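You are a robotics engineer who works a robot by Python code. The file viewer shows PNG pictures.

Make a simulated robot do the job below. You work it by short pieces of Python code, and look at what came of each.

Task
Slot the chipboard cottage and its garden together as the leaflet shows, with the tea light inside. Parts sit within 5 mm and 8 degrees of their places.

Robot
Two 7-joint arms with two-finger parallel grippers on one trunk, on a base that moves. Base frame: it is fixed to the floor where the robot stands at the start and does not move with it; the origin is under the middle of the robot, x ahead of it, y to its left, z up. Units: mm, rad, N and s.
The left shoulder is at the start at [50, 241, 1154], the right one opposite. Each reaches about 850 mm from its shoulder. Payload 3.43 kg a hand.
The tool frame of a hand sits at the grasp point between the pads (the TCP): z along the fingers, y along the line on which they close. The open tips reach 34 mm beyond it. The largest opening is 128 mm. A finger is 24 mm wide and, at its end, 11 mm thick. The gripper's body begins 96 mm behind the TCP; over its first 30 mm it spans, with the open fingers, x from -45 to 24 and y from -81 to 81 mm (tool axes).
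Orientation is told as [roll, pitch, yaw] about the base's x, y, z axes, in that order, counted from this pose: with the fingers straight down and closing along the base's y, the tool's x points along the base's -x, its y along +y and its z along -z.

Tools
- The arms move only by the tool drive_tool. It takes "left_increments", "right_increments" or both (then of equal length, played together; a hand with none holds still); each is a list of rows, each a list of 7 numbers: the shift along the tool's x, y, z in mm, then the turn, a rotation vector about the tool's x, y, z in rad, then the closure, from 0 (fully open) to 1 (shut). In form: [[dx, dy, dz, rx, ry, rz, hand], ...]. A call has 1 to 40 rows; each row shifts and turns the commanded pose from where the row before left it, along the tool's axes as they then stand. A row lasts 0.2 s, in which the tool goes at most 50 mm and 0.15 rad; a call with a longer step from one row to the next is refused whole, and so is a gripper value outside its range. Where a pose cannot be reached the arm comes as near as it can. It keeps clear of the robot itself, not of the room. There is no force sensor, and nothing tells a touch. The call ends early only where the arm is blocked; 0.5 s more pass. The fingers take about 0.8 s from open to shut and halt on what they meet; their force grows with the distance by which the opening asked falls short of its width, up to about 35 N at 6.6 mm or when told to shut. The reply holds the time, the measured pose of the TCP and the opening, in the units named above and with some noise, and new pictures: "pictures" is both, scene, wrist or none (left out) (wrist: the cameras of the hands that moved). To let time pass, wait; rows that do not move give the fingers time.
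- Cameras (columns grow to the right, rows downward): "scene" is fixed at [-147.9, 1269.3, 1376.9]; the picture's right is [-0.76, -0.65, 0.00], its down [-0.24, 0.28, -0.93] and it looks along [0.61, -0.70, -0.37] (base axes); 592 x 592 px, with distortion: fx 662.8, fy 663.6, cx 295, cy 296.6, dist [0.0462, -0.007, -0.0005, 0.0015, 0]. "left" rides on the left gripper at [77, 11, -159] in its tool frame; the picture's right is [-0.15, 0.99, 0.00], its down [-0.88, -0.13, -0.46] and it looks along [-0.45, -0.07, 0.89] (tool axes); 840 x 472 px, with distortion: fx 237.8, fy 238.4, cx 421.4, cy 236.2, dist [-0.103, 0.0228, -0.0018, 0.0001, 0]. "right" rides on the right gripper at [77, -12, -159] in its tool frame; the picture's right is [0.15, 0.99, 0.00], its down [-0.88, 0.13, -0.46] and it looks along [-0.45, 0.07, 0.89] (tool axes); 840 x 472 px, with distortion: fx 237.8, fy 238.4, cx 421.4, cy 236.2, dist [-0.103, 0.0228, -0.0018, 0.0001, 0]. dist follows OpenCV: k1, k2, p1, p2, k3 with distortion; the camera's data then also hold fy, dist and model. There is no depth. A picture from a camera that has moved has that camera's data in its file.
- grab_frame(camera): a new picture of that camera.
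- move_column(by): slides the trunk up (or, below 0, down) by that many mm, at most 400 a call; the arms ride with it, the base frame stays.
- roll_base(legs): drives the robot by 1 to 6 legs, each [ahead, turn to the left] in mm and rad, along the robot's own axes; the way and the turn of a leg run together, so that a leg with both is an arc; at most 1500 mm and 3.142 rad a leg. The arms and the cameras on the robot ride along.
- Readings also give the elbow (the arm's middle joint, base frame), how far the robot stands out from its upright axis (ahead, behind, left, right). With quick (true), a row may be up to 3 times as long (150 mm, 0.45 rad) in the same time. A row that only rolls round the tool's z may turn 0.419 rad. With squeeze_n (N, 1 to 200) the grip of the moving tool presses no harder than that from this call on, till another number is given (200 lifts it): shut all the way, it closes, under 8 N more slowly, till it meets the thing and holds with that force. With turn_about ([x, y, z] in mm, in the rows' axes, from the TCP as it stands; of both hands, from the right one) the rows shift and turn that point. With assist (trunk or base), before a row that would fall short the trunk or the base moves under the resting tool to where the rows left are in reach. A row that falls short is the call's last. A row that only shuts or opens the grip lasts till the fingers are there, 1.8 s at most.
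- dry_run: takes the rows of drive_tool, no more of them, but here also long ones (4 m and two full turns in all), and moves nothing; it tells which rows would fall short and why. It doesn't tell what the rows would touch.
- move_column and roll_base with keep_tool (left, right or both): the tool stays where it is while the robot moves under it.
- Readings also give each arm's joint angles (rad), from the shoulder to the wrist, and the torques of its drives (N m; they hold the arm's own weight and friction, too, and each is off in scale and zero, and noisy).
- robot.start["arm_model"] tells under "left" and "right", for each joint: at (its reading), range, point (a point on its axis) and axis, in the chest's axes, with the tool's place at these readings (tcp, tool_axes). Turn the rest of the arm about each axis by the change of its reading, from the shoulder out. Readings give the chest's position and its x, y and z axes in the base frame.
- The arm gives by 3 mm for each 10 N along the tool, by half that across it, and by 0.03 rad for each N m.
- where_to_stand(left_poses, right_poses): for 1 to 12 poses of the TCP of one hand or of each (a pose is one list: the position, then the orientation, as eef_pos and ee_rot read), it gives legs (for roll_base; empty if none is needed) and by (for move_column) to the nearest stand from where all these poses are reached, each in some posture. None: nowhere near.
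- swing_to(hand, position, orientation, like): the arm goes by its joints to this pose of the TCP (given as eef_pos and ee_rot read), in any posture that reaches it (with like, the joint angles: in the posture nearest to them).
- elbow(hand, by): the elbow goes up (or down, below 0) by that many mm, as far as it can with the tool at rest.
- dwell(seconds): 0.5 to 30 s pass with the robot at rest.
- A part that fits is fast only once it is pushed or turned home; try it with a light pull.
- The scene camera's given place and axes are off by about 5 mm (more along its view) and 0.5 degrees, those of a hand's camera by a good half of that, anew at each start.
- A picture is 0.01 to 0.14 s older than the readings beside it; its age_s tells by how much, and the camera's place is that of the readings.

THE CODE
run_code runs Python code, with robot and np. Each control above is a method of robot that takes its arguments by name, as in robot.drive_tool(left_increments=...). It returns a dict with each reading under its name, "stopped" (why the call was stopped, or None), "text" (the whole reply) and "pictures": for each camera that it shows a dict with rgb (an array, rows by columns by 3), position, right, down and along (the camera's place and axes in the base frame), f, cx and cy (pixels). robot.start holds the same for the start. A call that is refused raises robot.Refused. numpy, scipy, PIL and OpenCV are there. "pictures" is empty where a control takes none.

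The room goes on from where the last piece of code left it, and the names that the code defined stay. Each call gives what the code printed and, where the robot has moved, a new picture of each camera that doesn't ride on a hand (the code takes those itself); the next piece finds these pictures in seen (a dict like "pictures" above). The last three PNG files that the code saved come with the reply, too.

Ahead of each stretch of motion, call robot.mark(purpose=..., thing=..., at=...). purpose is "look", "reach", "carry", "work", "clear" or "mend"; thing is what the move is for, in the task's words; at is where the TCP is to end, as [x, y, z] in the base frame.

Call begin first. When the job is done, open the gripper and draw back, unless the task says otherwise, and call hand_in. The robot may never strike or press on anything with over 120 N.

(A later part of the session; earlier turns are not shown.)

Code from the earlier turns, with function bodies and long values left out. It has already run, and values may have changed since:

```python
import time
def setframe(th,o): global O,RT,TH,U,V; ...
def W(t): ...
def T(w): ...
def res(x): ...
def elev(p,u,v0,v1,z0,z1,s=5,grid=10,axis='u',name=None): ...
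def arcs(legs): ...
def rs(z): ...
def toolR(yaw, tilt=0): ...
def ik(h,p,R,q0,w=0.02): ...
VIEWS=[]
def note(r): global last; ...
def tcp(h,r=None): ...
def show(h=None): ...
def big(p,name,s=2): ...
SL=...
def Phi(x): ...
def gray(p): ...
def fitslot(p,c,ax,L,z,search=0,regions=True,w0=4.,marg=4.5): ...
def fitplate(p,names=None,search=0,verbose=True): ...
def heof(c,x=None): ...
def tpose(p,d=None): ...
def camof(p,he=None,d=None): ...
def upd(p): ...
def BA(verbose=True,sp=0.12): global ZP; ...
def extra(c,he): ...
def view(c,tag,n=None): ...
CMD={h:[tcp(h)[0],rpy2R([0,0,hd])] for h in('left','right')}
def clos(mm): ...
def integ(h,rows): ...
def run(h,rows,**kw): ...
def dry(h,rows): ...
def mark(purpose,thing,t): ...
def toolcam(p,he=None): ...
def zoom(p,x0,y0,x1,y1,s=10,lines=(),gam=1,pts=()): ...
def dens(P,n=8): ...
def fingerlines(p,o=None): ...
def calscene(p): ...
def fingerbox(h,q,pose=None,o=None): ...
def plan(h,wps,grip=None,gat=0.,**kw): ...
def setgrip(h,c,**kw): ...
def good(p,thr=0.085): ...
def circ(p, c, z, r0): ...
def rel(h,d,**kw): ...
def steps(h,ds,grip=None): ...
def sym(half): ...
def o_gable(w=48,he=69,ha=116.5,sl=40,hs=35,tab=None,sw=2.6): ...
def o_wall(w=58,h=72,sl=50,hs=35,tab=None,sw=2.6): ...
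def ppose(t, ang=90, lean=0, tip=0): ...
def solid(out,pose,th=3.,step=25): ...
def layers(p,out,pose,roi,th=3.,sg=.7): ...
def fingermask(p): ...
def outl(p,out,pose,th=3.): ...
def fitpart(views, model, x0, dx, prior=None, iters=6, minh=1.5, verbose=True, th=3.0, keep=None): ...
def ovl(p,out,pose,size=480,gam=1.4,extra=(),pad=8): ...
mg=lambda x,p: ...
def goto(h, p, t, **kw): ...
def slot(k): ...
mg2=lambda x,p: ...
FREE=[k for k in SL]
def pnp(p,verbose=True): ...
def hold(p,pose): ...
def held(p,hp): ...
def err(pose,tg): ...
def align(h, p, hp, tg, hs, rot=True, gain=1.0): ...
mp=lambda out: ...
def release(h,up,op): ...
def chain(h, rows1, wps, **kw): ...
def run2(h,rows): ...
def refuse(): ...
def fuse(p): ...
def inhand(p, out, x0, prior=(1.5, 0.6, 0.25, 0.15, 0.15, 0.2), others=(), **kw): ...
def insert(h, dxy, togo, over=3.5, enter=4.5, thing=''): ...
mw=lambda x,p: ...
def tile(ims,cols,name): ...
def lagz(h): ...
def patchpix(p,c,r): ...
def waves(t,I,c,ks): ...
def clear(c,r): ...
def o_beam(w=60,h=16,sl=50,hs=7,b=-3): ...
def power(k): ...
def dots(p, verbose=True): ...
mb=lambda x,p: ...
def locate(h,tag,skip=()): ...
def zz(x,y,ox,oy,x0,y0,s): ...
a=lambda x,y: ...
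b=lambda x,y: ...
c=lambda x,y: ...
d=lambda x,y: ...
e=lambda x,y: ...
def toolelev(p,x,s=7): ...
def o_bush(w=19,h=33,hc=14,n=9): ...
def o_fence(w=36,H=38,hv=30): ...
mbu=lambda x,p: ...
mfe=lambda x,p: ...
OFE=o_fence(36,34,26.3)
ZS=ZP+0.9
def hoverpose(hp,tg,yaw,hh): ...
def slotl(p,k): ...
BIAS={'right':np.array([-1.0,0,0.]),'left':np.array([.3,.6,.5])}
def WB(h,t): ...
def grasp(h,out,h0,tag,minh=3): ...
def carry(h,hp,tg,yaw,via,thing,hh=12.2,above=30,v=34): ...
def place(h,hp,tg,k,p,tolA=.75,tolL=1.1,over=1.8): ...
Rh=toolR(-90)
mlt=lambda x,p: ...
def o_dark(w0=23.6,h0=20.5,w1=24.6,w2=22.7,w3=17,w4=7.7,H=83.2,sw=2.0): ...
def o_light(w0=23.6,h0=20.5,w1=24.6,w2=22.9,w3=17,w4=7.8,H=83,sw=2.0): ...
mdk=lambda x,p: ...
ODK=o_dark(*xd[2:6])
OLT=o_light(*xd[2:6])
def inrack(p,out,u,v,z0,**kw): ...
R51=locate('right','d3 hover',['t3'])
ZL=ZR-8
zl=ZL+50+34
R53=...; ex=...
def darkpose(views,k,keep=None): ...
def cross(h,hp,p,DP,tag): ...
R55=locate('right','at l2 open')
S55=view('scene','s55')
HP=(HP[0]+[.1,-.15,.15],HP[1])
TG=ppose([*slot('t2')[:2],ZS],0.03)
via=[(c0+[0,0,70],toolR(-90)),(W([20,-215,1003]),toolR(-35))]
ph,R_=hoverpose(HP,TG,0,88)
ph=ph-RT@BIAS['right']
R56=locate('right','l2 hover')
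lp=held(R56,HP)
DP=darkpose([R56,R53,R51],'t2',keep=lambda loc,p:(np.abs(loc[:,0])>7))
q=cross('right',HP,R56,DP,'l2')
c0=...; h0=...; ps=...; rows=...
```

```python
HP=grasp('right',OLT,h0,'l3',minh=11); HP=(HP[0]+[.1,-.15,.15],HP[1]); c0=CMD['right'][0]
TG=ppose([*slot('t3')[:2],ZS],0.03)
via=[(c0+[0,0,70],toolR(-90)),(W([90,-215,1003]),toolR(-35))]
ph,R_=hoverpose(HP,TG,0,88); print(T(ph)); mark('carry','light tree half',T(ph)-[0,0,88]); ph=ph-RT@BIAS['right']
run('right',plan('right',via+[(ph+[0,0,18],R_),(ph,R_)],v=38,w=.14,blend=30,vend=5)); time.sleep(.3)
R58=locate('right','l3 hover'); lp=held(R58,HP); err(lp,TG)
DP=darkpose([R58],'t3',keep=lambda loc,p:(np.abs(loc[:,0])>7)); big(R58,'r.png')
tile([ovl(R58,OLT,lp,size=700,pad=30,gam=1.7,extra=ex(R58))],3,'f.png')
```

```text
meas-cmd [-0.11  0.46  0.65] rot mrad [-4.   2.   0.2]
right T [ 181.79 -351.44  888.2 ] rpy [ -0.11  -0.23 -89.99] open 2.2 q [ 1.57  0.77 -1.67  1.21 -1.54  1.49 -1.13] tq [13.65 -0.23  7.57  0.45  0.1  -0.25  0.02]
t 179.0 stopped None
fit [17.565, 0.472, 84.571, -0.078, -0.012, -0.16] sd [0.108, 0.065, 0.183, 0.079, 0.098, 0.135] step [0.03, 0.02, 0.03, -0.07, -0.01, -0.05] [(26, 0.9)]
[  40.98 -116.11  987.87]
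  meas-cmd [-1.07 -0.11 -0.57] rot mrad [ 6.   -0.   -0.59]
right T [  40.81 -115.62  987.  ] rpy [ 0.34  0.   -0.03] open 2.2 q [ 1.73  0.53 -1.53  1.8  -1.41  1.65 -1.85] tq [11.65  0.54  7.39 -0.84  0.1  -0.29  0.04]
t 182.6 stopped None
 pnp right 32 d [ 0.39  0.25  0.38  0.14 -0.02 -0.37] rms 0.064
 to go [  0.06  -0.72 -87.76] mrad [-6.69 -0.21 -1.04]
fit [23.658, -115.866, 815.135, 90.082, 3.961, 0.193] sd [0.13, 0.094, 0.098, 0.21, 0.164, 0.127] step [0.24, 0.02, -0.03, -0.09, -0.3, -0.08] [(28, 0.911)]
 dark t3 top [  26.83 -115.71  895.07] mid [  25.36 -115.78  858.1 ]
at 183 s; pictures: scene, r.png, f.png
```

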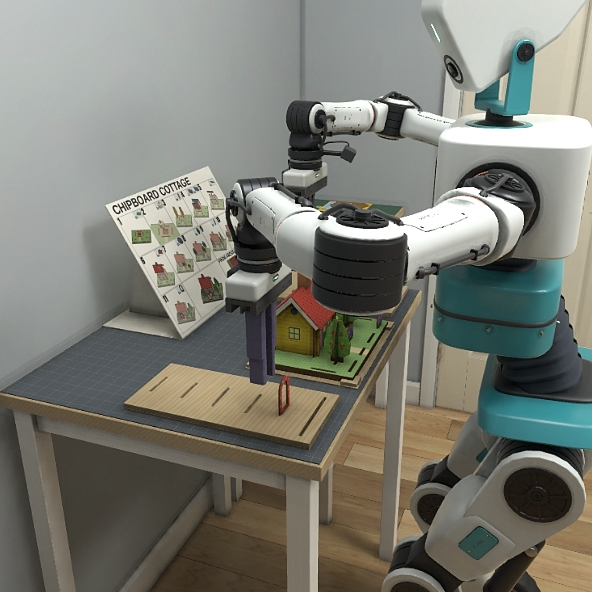

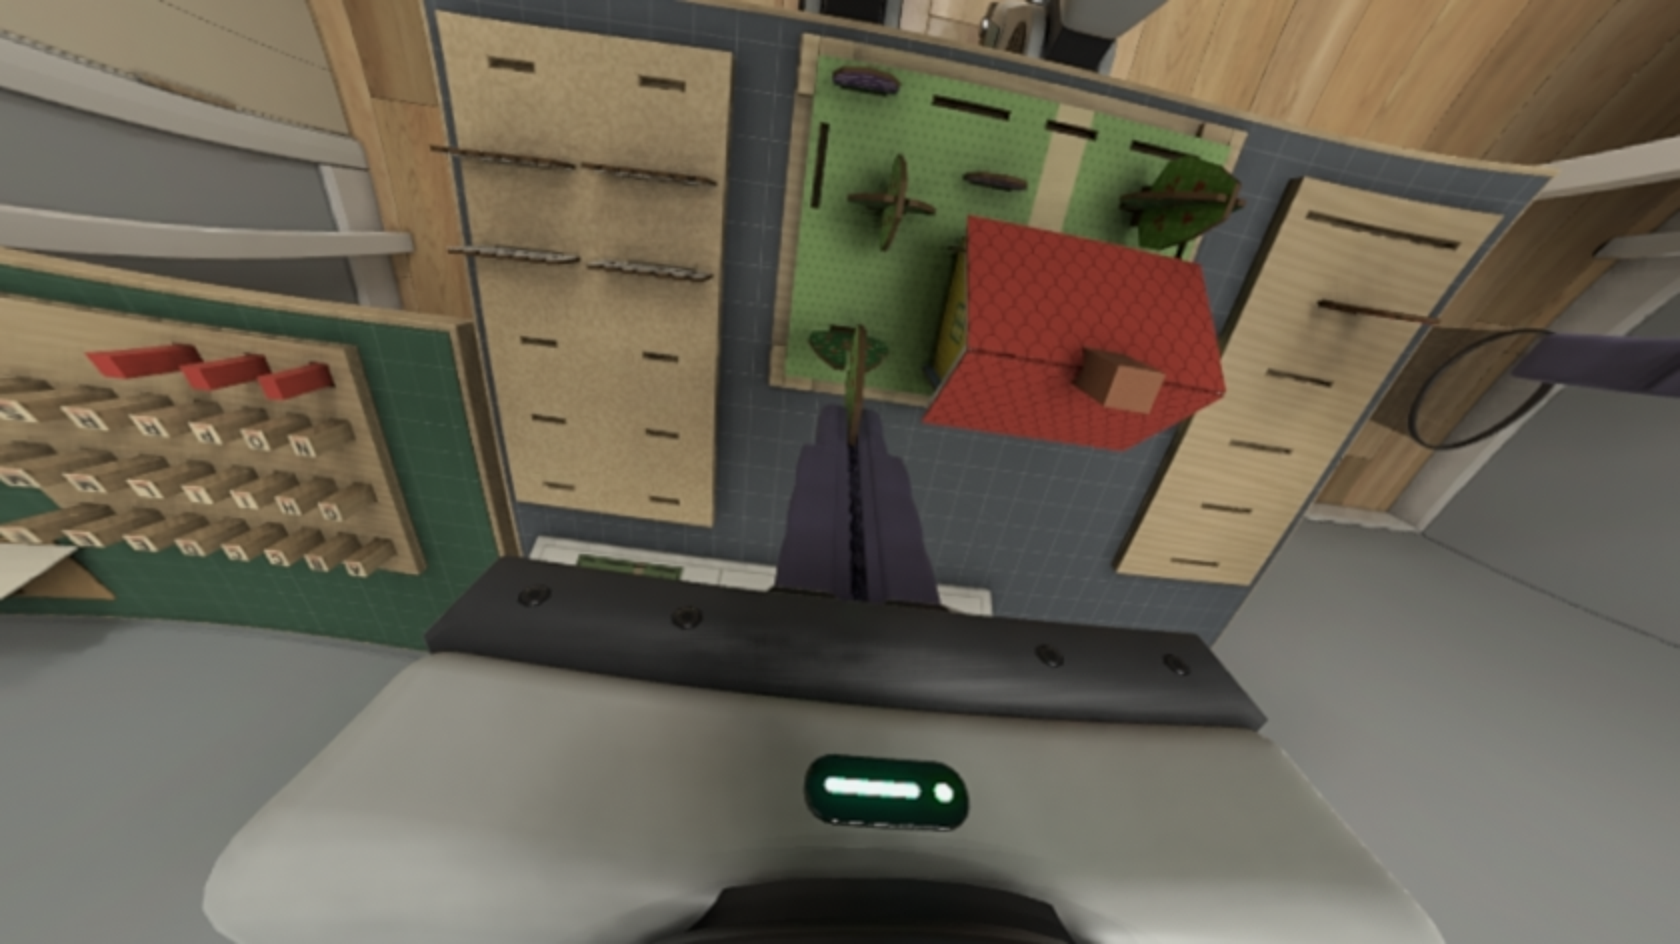

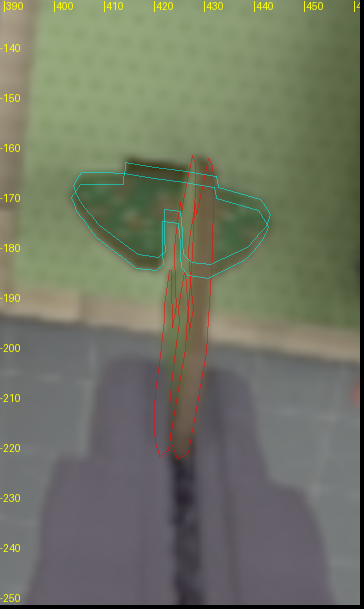

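```python
x,_=fitpart([R58,R56,R53],mp(ODK),[23.5,-115.8,814.7,90,3.5,0],[.3]*6,prior=[.4,.8,.15,.5,2,.15],iters=8,minh=13,keep=lambda loc,p:(np.abs(loc[:,0])>7)); DP=mp(ODK)(x,0)[1]
print([T(DP[0]+DP[1]@[0,0,h_]).round(2).tolist() for h_ in(0,43,80)])
up=ppose([*slot('t3')[:2],814.7],90)
tile([ovl(p,ODK,DP,size=600,gam=1.7,extra=[(l,(0,255,255,110)) for l in outl(p,ODK,up)]) for p in(R58,R56,R53)],3,'f.png')
```

```text
fit [23.972, -115.829, 814.687, 90.092, 3.714, 0.204] sd [0.068, 0.069, 0.117, 0.111, 0.109, 0.102] step [-0.0, -0.06, -0.01, 0.03, -0.0, 0.15] [(27, 0.909), (4, 0.92), (47, 0.714)]
[[23.97, -115.83, 814.69], [25.57, -115.74, 857.66], [26.94, -115.66, 894.63]]
at 183 s; pictures: f.png
```

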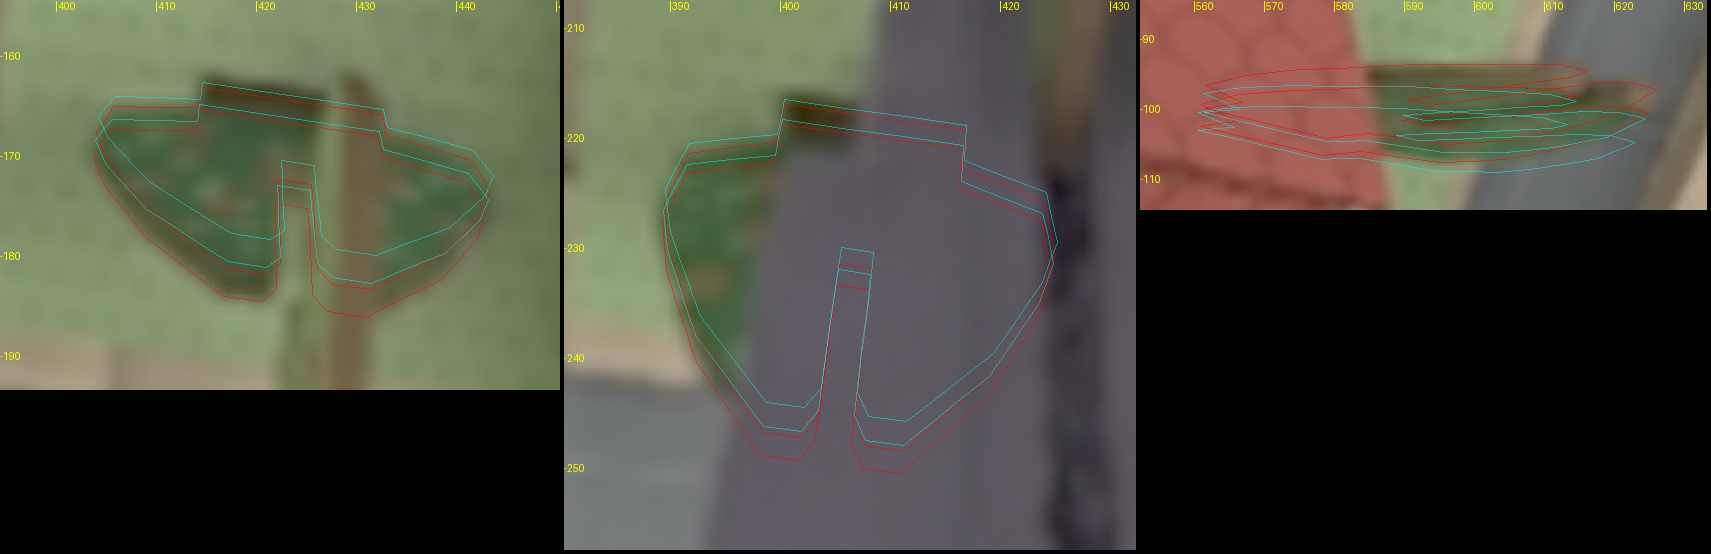

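```python
mark('work','light tree half',T(ph)-[0,0,88]); h='right'; tq0=last['right_joint torques'][0]
lp=held(R58,HP); a=T(lp[0]); hnow=a[2]-ZS; d=np.array([26.2,-115.7])-a[:2]; print(d,hnow)
run(h,steps(h,[[d[0],d[1]*.8,-(hnow-86)],[0,0,-2],[0,0,-3.5],[0,0,-4]]))
assert not(lagz(h)>2.8 and last[h+'_joint torques'][0]-tq0<-1)
run(h,steps(h,[[-.1,0,-8],[-.2,0,-10],[-.1,0,-9],[0,0,-4.5]])); time.sleep(.15)
R59=locate(h,'l3 45'); lp=held(R59,HP); print(T(lp[0]))
x,_=fitpart([R59],mp(ODK),[23.8,-115.8,814.7,90,3.5,0],[.3]*6,prior=[.3,.8,.1,.5,2,.15],iters=8,minh=13,keep=lambda loc,p:(np.abs(loc[:,0])>7)); DP=mp(ODK)(x,0)[1]
print([T(DP[0]+DP[1]@[0,0,h_]).round(2).tolist() for h_ in(0,43,80)])
tile([ovl(R59,OLT,lp,size=600,pad=30,gam=1.7,extra=ex(R59))],3,'f.png')
```

```text
[ 2.94 -0.63] 87.75875039366372
  meas-cmd [-0.62  0.68 -0.01] rot mrad [-2.  -3.  -0.6]
right T [  44.2  -115.33  976.3 ] rpy [-0.11 -0.17 -0.03] open 2.2 q [ 1.71  0.52 -1.55  1.8  -1.44  1.64 -1.85] tq [11.56  0.29  7.58  0.09  0.02 -0.35  0.05]
t 183.8 stopped None
  meas-cmd [-0.71 -0.1   0.19] rot mrad [-2.  -3.  -0.6]
right T [  43.71 -116.11  945.  ] rpy [-0.11 -0.17 -0.03] open 2.2 q [ 1.64  0.53 -1.59  1.82 -1.51  1.57 -1.84] tq [12.92  0.51  7.91  0.2   0.2  -0.19 -0.04]
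t 185.1 stopped None
 pnp right 28 d [ 0.34 -0.32 -0.21 -0.12 -0.21 -0.21] rms 0.056
[  26.29 -116.6   860.18]
fit [23.54, -116.29, 814.748, 90.316, 4.843, 0.023] sd [0.093, 0.085, 0.098, 0.163, 0.139, 0.134] step [-0.03, 0.04, 0.02, 0.09, 0.02, -0.05] [(36, 0.911)]
[[23.54, -116.29, 814.75], [25.62, -116.27, 857.7], [27.41, -116.25, 894.65]]
at 185 s; pictures: scene, f.png
```

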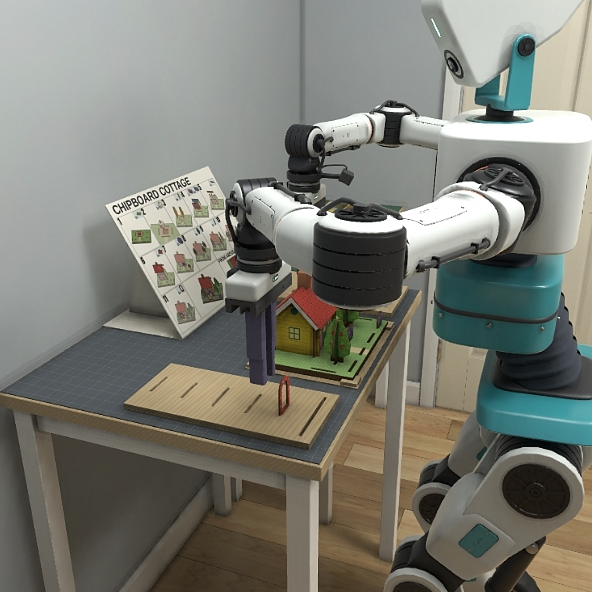

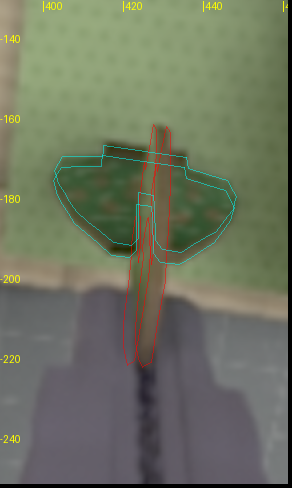

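```python
hnow=T(lp[0])[2]-ZS
run(h,steps(h,[[-.8,.6,-2.5],[-.1,0,-4],[-.2,0,-4],[-.2,0,-4]]))
assert not(lagz(h)>2.8 and last[h+'_joint torques'][0]-tq0<-1)
rest=hnow-14.5+1.5; run(h,steps(h,[[-1.6*g,.1*g,-rest*f] for f,g in zip((.2,.25,.22,.16,.1,.07),(.25,.3,.25,.15,.05,0))])); time.sleep(.15)
R60=locate(h,'l3 in'); lp=held(R60,HP); print('seated at',T(lp[0]),ZS,last[h+'_joint torques'][0]-tq0,slot('t3'))
x,_=fitpart([R60],mp(ODK),[23.5,-115.8,814.7,90,1,0],[.3]*6,prior=[.3,.8,.1,.5,2,.15],iters=8,minh=13,keep=lambda loc,p:(np.abs(loc[:,0])>7)); DP=mp(ODK)(x,0)[1]
tile([ovl(R60,OLT,lp,size=600,pad=30,gam=1.7,extra=ex(R60))],3,'f.png')
```

```text
meas-cmd [-0.24 -1.25  0.19] rot mrad [-2.  -3.  -0.6]
right T [  42.88 -116.67  930.5 ] rpy [-0.11 -0.17 -0.03] open 2.2 q [ 1.62  0.53 -1.61  1.83 -1.54  1.55 -1.84] tq [12.16  0.32  7.65  0.49  0.04 -0.33  0.02]
t 186.2 stopped None
  meas-cmd [-0.9  -2.04  1.12] rot mrad [-2.  -3.  -0.6]
right T [  40.63 -117.36  899.4 ] rpy [-0.11 -0.17 -0.03] open 2.2 q [ 1.57  0.53 -1.64  1.83 -1.6   1.5  -1.83] tq [11.3  -0.18  7.15  0.7   0.12 -0.31  0.03]
t 187.6 stopped None
 pnp right 23 d [ 0.29  0.19 -0.03  0.07 -0.14 -0.28] rms 0.070
seated at [  23.44 -116.62  814.55] 815.1490243813371 -0.34999999999999964 [  23.32 -115.78  814.25]
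fit [23.056, -116.385, 814.739, 90.254, 0.816, -0.026] sd [0.089, 0.076, 0.098, 0.153, 0.234, 0.137] step [0.01, 0.03, -0.02, 0.04, -0.04, -0.05] [(31, 0.914)]
at 188 s; pictures: scene, f.png
```

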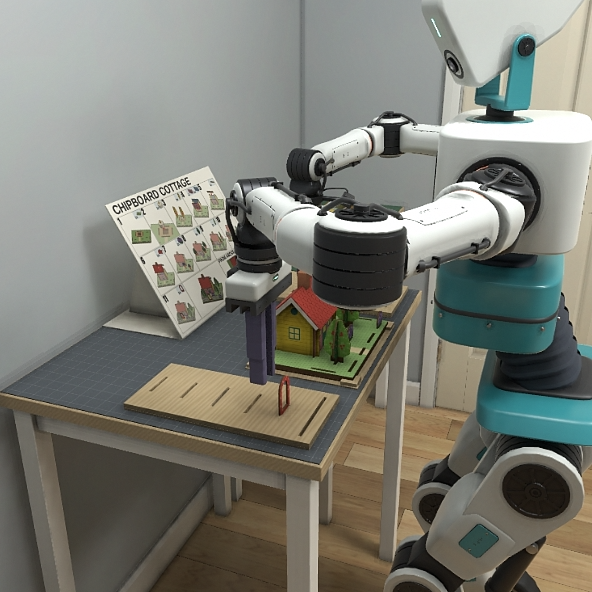

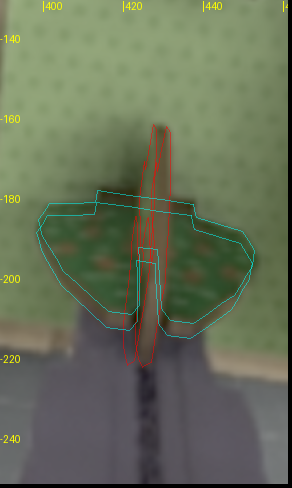

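```python
import inspect
print(FREE, CMD['right'][0], T(CMD['right'][0]))
```

```text
['fL', 'fR', 'fFL', 'fFR', 'arch'] [672.27 282.73 898.28] [  41.53 -115.31  898.28]
at 188 s; pictures: none, as the robot has not moved
```

```python
pr=view('right','R60'); pl=view('left','L60'); ps_=view('scene','S60')
big(pr,'a.png'); big(pl,'b.png'); big(ps_,'c.png')
print([ (v['tag']) for v in VIEWS])
```

```text
['start', 'start', 'stand', 'stand', 'above tea', 'above tea', 's2', 'stand2', 'at tea', 's3', 'tea hover', 'tea down', 's5', 'park', 'over gable high', 'over gable', 'at gable1 open', 'at gable1 shut', 'gable1 hover', 'gable1 hover', 's7', 'g1 mouth', 'g1 mouth2', 'g1 in', 'g1 in', 's10', 'g1 in2', 'g1 in2', 's11', 'at gable2 open', 'g1 alone', 's12', 'at gable2 open b', 'g2 shut', 'g2 hover', 'g2 in', 'g2 pressed', 'g2 pulled', 'g2 reseated', 'at blue open', 's20', 'gables', 'blue shut', 'blue hover', 'blue hover', 's22', 'blue 47', 'blue 47', 's23', 'blue 11', 'blue in', 'at pink open', 's26', 'pink shut', 'pink hover', 'pink 47', 'pink 11', 'pink in', 'at beam open', 's32', 'beam shut', 'beam hover', 'beam hover', 's34', 'beam in', 'beam in', 's35', 'at roof open', 's36', 'roof shut', 'roof hover', 'roof hover', 's38', 'roof down', 's39', 'roof down', 'park', 's40', 'roof alone', 'at bush1 open', 'bush1 shut', 'bush1 hover', 'bush1 hover', 'b1 hover0', 'b1 in', 'at bush2 open', 'b1 alone', 's44', 'bush2 shut', 'bush2 hover', 'b2 hover0', 'b2 hover1', 'b2 in', 'at d1 open', 'd1 shut', 'd1 hover', 'd1 hover', 't1 in', 'at d2 open', 't1 alone', 's48', 'd2 shut', 'd2 hover', 't2 hover0', 't2 in', 'at d3 open', 's50', 'd3 shut', 'd3 hover', 't3 in', 'at l1 open', 's52', 'three dark', 'l1 shut', 'l1 hover', 'l1 hover', 's53', 'l1 45', 'l1 in', 'l1 in', 's54', 'at l2 open',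 's55', 'l2 shut', 'l2 hover', 'l2 45', 'l2 in', 'at l3 open', 's57', 'l3 shut', 'l3 hover', 'l3 45', 'l3 in', 'R60', 'L60', 'S60']
at 188 s; pictures: a.png, b.png, c.png
```

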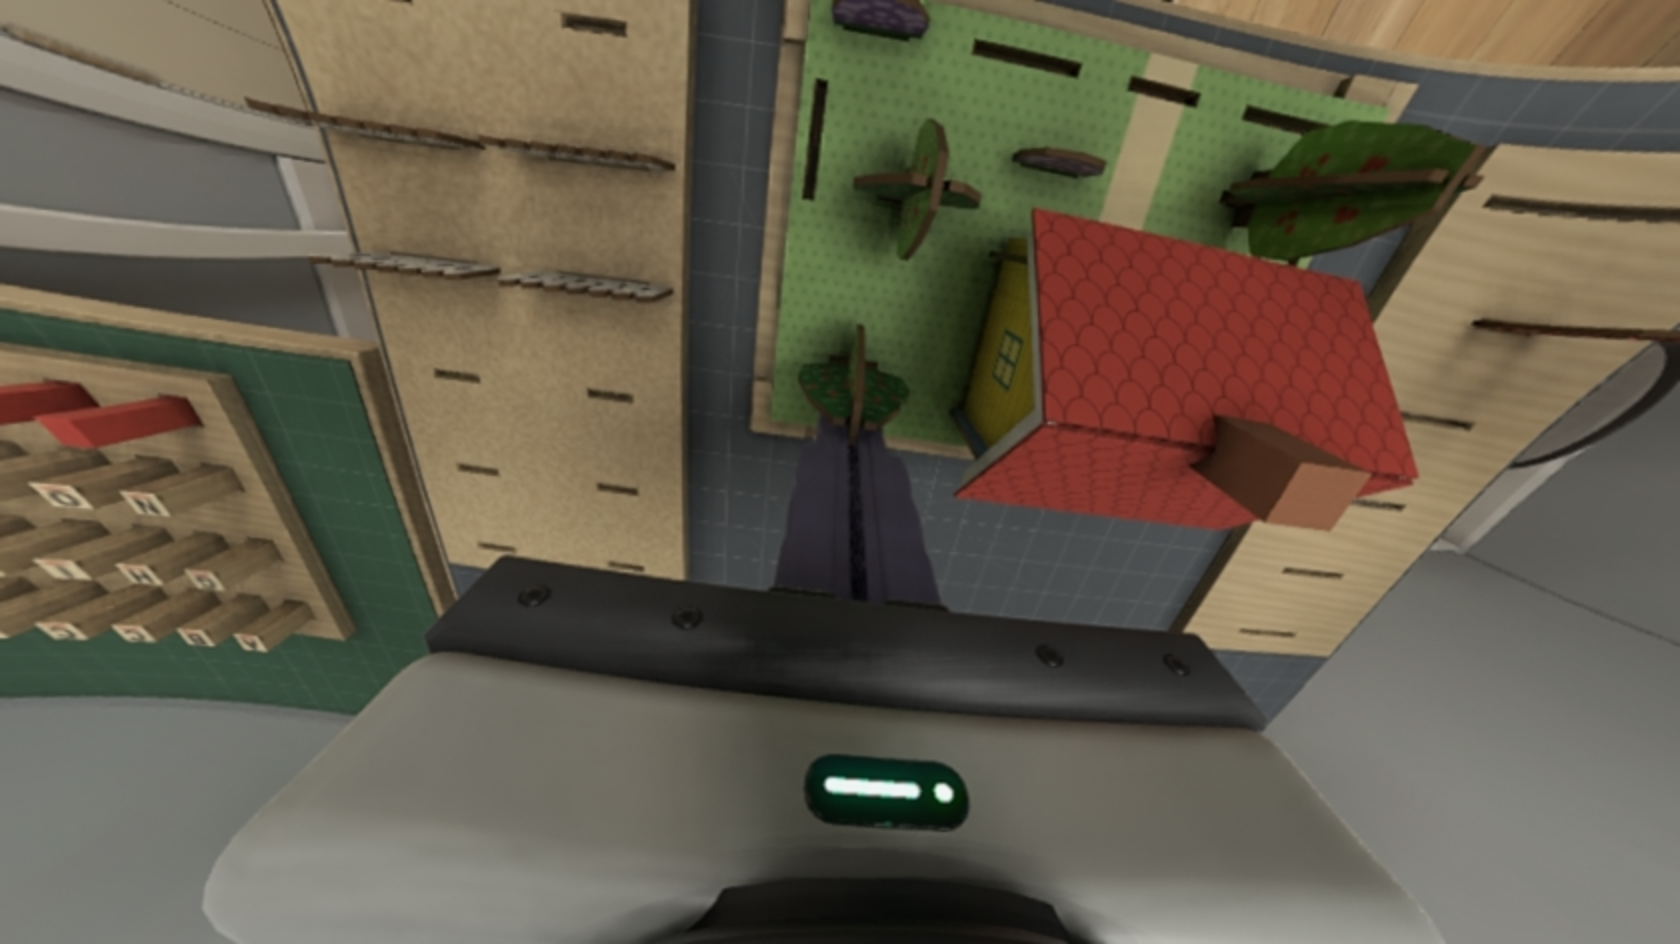

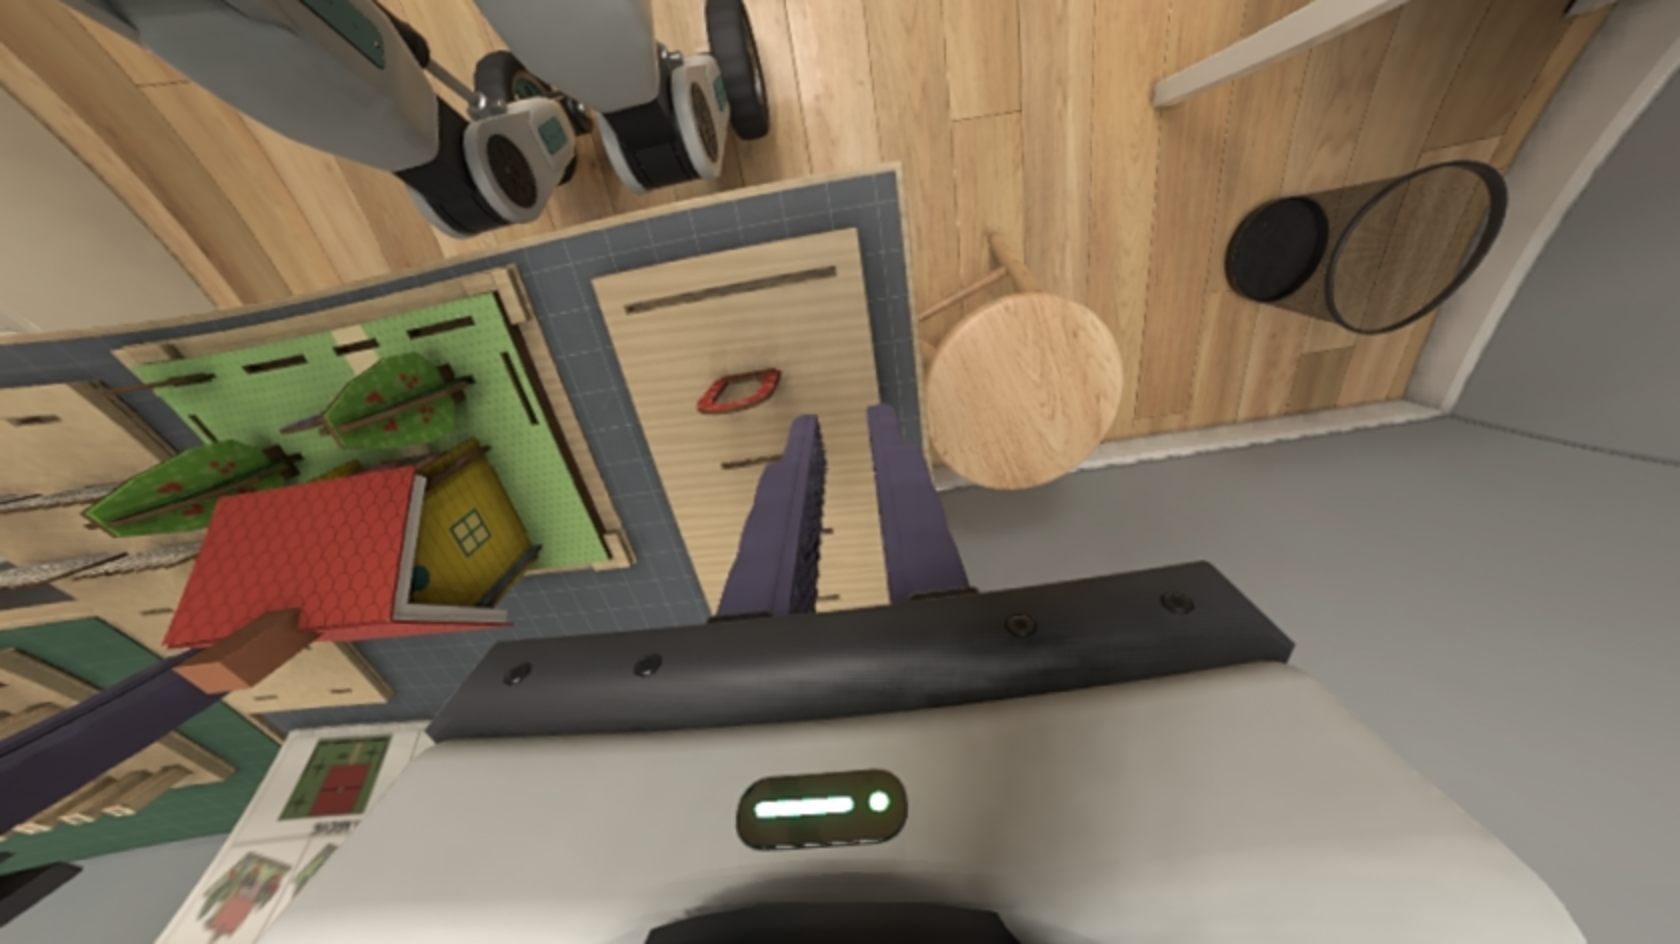

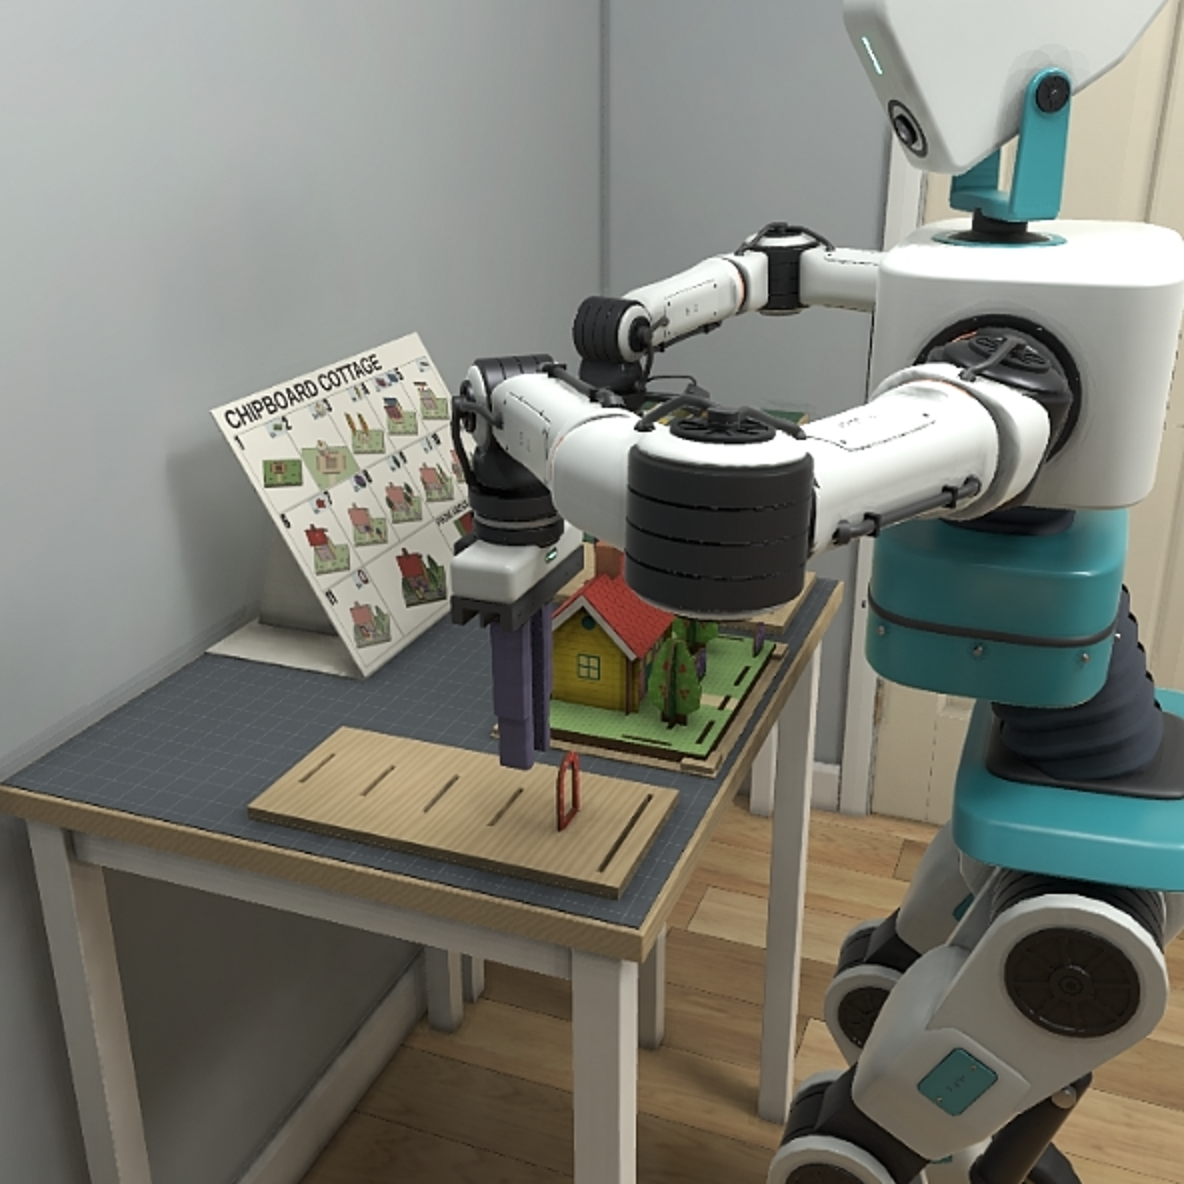

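```python
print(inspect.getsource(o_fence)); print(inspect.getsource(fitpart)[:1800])
print(OFE.tolist())
for i,v in enumerate(VIEWS):
    if 'tp_e' in v:
        print(i,v['tag'],v.get('cam',''),np.round(T(v['position']),0))
print(SL)
```

```text
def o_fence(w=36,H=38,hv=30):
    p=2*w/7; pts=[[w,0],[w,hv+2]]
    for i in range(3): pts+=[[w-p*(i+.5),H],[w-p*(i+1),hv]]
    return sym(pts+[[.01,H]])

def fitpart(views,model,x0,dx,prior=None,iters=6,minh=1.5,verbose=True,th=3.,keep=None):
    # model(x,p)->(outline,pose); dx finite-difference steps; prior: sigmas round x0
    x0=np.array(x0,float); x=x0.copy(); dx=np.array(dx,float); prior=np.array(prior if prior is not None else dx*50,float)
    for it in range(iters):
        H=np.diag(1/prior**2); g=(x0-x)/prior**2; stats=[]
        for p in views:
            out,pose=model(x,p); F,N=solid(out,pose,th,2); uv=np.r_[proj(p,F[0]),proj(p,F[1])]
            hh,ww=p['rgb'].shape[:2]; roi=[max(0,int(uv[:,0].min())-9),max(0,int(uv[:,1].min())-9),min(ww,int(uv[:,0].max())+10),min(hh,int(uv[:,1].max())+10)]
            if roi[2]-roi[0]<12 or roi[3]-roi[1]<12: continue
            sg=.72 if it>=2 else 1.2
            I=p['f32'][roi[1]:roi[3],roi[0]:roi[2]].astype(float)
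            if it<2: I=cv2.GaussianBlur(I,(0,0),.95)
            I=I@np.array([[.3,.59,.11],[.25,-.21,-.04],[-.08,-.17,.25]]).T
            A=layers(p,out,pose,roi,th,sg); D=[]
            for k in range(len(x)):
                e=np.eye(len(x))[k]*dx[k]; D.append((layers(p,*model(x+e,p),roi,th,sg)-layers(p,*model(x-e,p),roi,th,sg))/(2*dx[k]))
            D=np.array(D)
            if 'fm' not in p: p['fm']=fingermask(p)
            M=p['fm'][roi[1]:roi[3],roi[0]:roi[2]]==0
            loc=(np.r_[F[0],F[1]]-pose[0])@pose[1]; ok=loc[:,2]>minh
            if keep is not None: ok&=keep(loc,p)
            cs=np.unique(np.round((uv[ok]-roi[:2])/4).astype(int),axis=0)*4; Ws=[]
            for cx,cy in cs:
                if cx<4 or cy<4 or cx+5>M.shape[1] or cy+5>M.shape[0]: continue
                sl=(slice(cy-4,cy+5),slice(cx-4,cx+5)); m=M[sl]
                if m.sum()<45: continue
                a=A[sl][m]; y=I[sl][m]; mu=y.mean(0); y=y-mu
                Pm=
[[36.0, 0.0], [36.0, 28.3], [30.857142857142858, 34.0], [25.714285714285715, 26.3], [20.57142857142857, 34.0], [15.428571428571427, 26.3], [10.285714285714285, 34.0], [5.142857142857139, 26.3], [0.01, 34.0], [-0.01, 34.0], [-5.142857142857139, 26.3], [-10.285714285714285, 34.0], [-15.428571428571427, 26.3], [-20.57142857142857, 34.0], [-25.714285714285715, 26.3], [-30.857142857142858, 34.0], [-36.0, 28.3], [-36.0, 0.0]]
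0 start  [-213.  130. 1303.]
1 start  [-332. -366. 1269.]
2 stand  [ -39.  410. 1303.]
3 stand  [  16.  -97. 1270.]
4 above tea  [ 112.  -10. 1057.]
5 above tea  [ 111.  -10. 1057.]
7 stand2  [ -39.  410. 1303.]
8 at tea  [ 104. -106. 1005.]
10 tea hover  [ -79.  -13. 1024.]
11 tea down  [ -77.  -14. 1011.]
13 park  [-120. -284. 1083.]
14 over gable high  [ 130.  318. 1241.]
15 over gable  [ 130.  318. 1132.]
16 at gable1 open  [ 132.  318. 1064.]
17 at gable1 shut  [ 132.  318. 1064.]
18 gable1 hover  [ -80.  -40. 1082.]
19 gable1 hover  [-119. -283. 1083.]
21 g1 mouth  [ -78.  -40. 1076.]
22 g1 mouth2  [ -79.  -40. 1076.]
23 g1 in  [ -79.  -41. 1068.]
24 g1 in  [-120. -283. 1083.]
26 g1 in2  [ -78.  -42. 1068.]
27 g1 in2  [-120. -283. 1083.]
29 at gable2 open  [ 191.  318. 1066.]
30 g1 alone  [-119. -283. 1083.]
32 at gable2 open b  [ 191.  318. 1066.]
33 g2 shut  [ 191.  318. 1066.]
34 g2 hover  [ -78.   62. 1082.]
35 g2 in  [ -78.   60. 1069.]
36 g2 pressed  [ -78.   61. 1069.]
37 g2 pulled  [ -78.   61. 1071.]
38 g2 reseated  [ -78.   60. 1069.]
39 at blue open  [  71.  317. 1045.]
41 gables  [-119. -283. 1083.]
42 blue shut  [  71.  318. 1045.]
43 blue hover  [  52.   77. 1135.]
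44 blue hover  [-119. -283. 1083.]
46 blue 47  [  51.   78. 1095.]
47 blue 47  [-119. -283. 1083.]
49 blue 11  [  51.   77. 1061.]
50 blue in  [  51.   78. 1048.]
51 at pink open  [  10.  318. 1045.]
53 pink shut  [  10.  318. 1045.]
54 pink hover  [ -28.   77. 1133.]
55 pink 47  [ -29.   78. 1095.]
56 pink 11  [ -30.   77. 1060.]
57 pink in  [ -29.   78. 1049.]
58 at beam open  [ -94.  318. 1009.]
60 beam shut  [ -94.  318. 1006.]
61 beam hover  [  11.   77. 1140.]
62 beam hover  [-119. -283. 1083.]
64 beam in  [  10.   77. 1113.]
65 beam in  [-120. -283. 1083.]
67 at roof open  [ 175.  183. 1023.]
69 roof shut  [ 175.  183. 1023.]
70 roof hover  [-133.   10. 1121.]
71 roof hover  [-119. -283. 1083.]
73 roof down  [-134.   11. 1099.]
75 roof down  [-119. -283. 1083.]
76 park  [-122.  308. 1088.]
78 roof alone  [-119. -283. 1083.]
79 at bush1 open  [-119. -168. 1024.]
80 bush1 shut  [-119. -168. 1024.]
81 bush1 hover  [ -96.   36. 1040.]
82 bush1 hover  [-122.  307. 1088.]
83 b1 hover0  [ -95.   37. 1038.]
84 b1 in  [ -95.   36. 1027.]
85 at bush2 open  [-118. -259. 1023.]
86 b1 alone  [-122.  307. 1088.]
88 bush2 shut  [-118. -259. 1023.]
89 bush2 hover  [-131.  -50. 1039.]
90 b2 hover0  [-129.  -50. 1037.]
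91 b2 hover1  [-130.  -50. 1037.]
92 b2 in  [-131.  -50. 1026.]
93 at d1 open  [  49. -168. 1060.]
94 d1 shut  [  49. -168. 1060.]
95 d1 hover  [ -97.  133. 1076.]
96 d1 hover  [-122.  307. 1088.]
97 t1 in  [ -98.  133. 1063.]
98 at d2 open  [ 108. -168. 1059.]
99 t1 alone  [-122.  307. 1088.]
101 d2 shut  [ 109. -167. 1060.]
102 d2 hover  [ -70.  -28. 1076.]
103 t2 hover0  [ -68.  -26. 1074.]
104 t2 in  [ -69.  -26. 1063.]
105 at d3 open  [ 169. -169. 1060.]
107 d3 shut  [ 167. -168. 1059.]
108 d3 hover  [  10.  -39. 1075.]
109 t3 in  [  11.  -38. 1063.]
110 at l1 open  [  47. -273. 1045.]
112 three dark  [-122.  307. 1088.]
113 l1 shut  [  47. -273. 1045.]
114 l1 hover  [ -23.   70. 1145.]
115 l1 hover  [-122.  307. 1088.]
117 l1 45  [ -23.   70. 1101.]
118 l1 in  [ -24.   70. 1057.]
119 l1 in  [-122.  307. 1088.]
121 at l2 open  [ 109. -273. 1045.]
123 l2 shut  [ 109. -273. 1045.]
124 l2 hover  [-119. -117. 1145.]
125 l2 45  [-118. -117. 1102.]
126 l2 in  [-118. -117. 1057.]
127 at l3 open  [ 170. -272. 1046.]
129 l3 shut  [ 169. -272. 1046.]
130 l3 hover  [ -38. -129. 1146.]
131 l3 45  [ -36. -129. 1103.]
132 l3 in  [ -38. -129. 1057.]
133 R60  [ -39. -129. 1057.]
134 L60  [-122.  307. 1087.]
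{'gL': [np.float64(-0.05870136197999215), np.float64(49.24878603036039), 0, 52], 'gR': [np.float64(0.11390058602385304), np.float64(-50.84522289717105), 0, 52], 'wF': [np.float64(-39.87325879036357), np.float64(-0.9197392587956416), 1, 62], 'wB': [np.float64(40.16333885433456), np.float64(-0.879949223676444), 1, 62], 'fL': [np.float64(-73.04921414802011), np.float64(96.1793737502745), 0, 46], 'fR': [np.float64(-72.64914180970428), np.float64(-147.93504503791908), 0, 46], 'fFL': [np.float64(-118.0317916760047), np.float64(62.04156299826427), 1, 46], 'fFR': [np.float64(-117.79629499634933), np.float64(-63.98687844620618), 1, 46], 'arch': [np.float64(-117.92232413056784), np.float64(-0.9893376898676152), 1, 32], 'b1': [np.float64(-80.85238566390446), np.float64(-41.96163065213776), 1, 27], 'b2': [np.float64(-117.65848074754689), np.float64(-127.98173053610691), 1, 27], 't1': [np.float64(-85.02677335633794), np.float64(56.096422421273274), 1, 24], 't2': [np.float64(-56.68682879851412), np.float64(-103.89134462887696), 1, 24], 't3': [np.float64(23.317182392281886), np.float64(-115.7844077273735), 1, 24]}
at 188 s; pictures: none, as the robot has not moved
```

```python
ims=[]
for i,u,v in [(93,-54.5,-246.2),(98,0.5,-246.2),(110,-54.5,-336),(121,0.7,-336),(79,-54.5,-246.2),(85,-54.5,-336),(79,0.5,-246.2),(121,-54.5,-336)]:
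    p=VIEWS[i]; s=1.5 if T(p['position'])[0]>u else -1.5
    ims.append(elev(p,u+s,v-48,v+48,800,860,s=5))
tile(ims,4,'a.png')
big(VIEWS[110],'b.png'); big(VIEWS[79],'c.png')
```

```text
at 188 s; pictures: a.png, b.png, c.png
```

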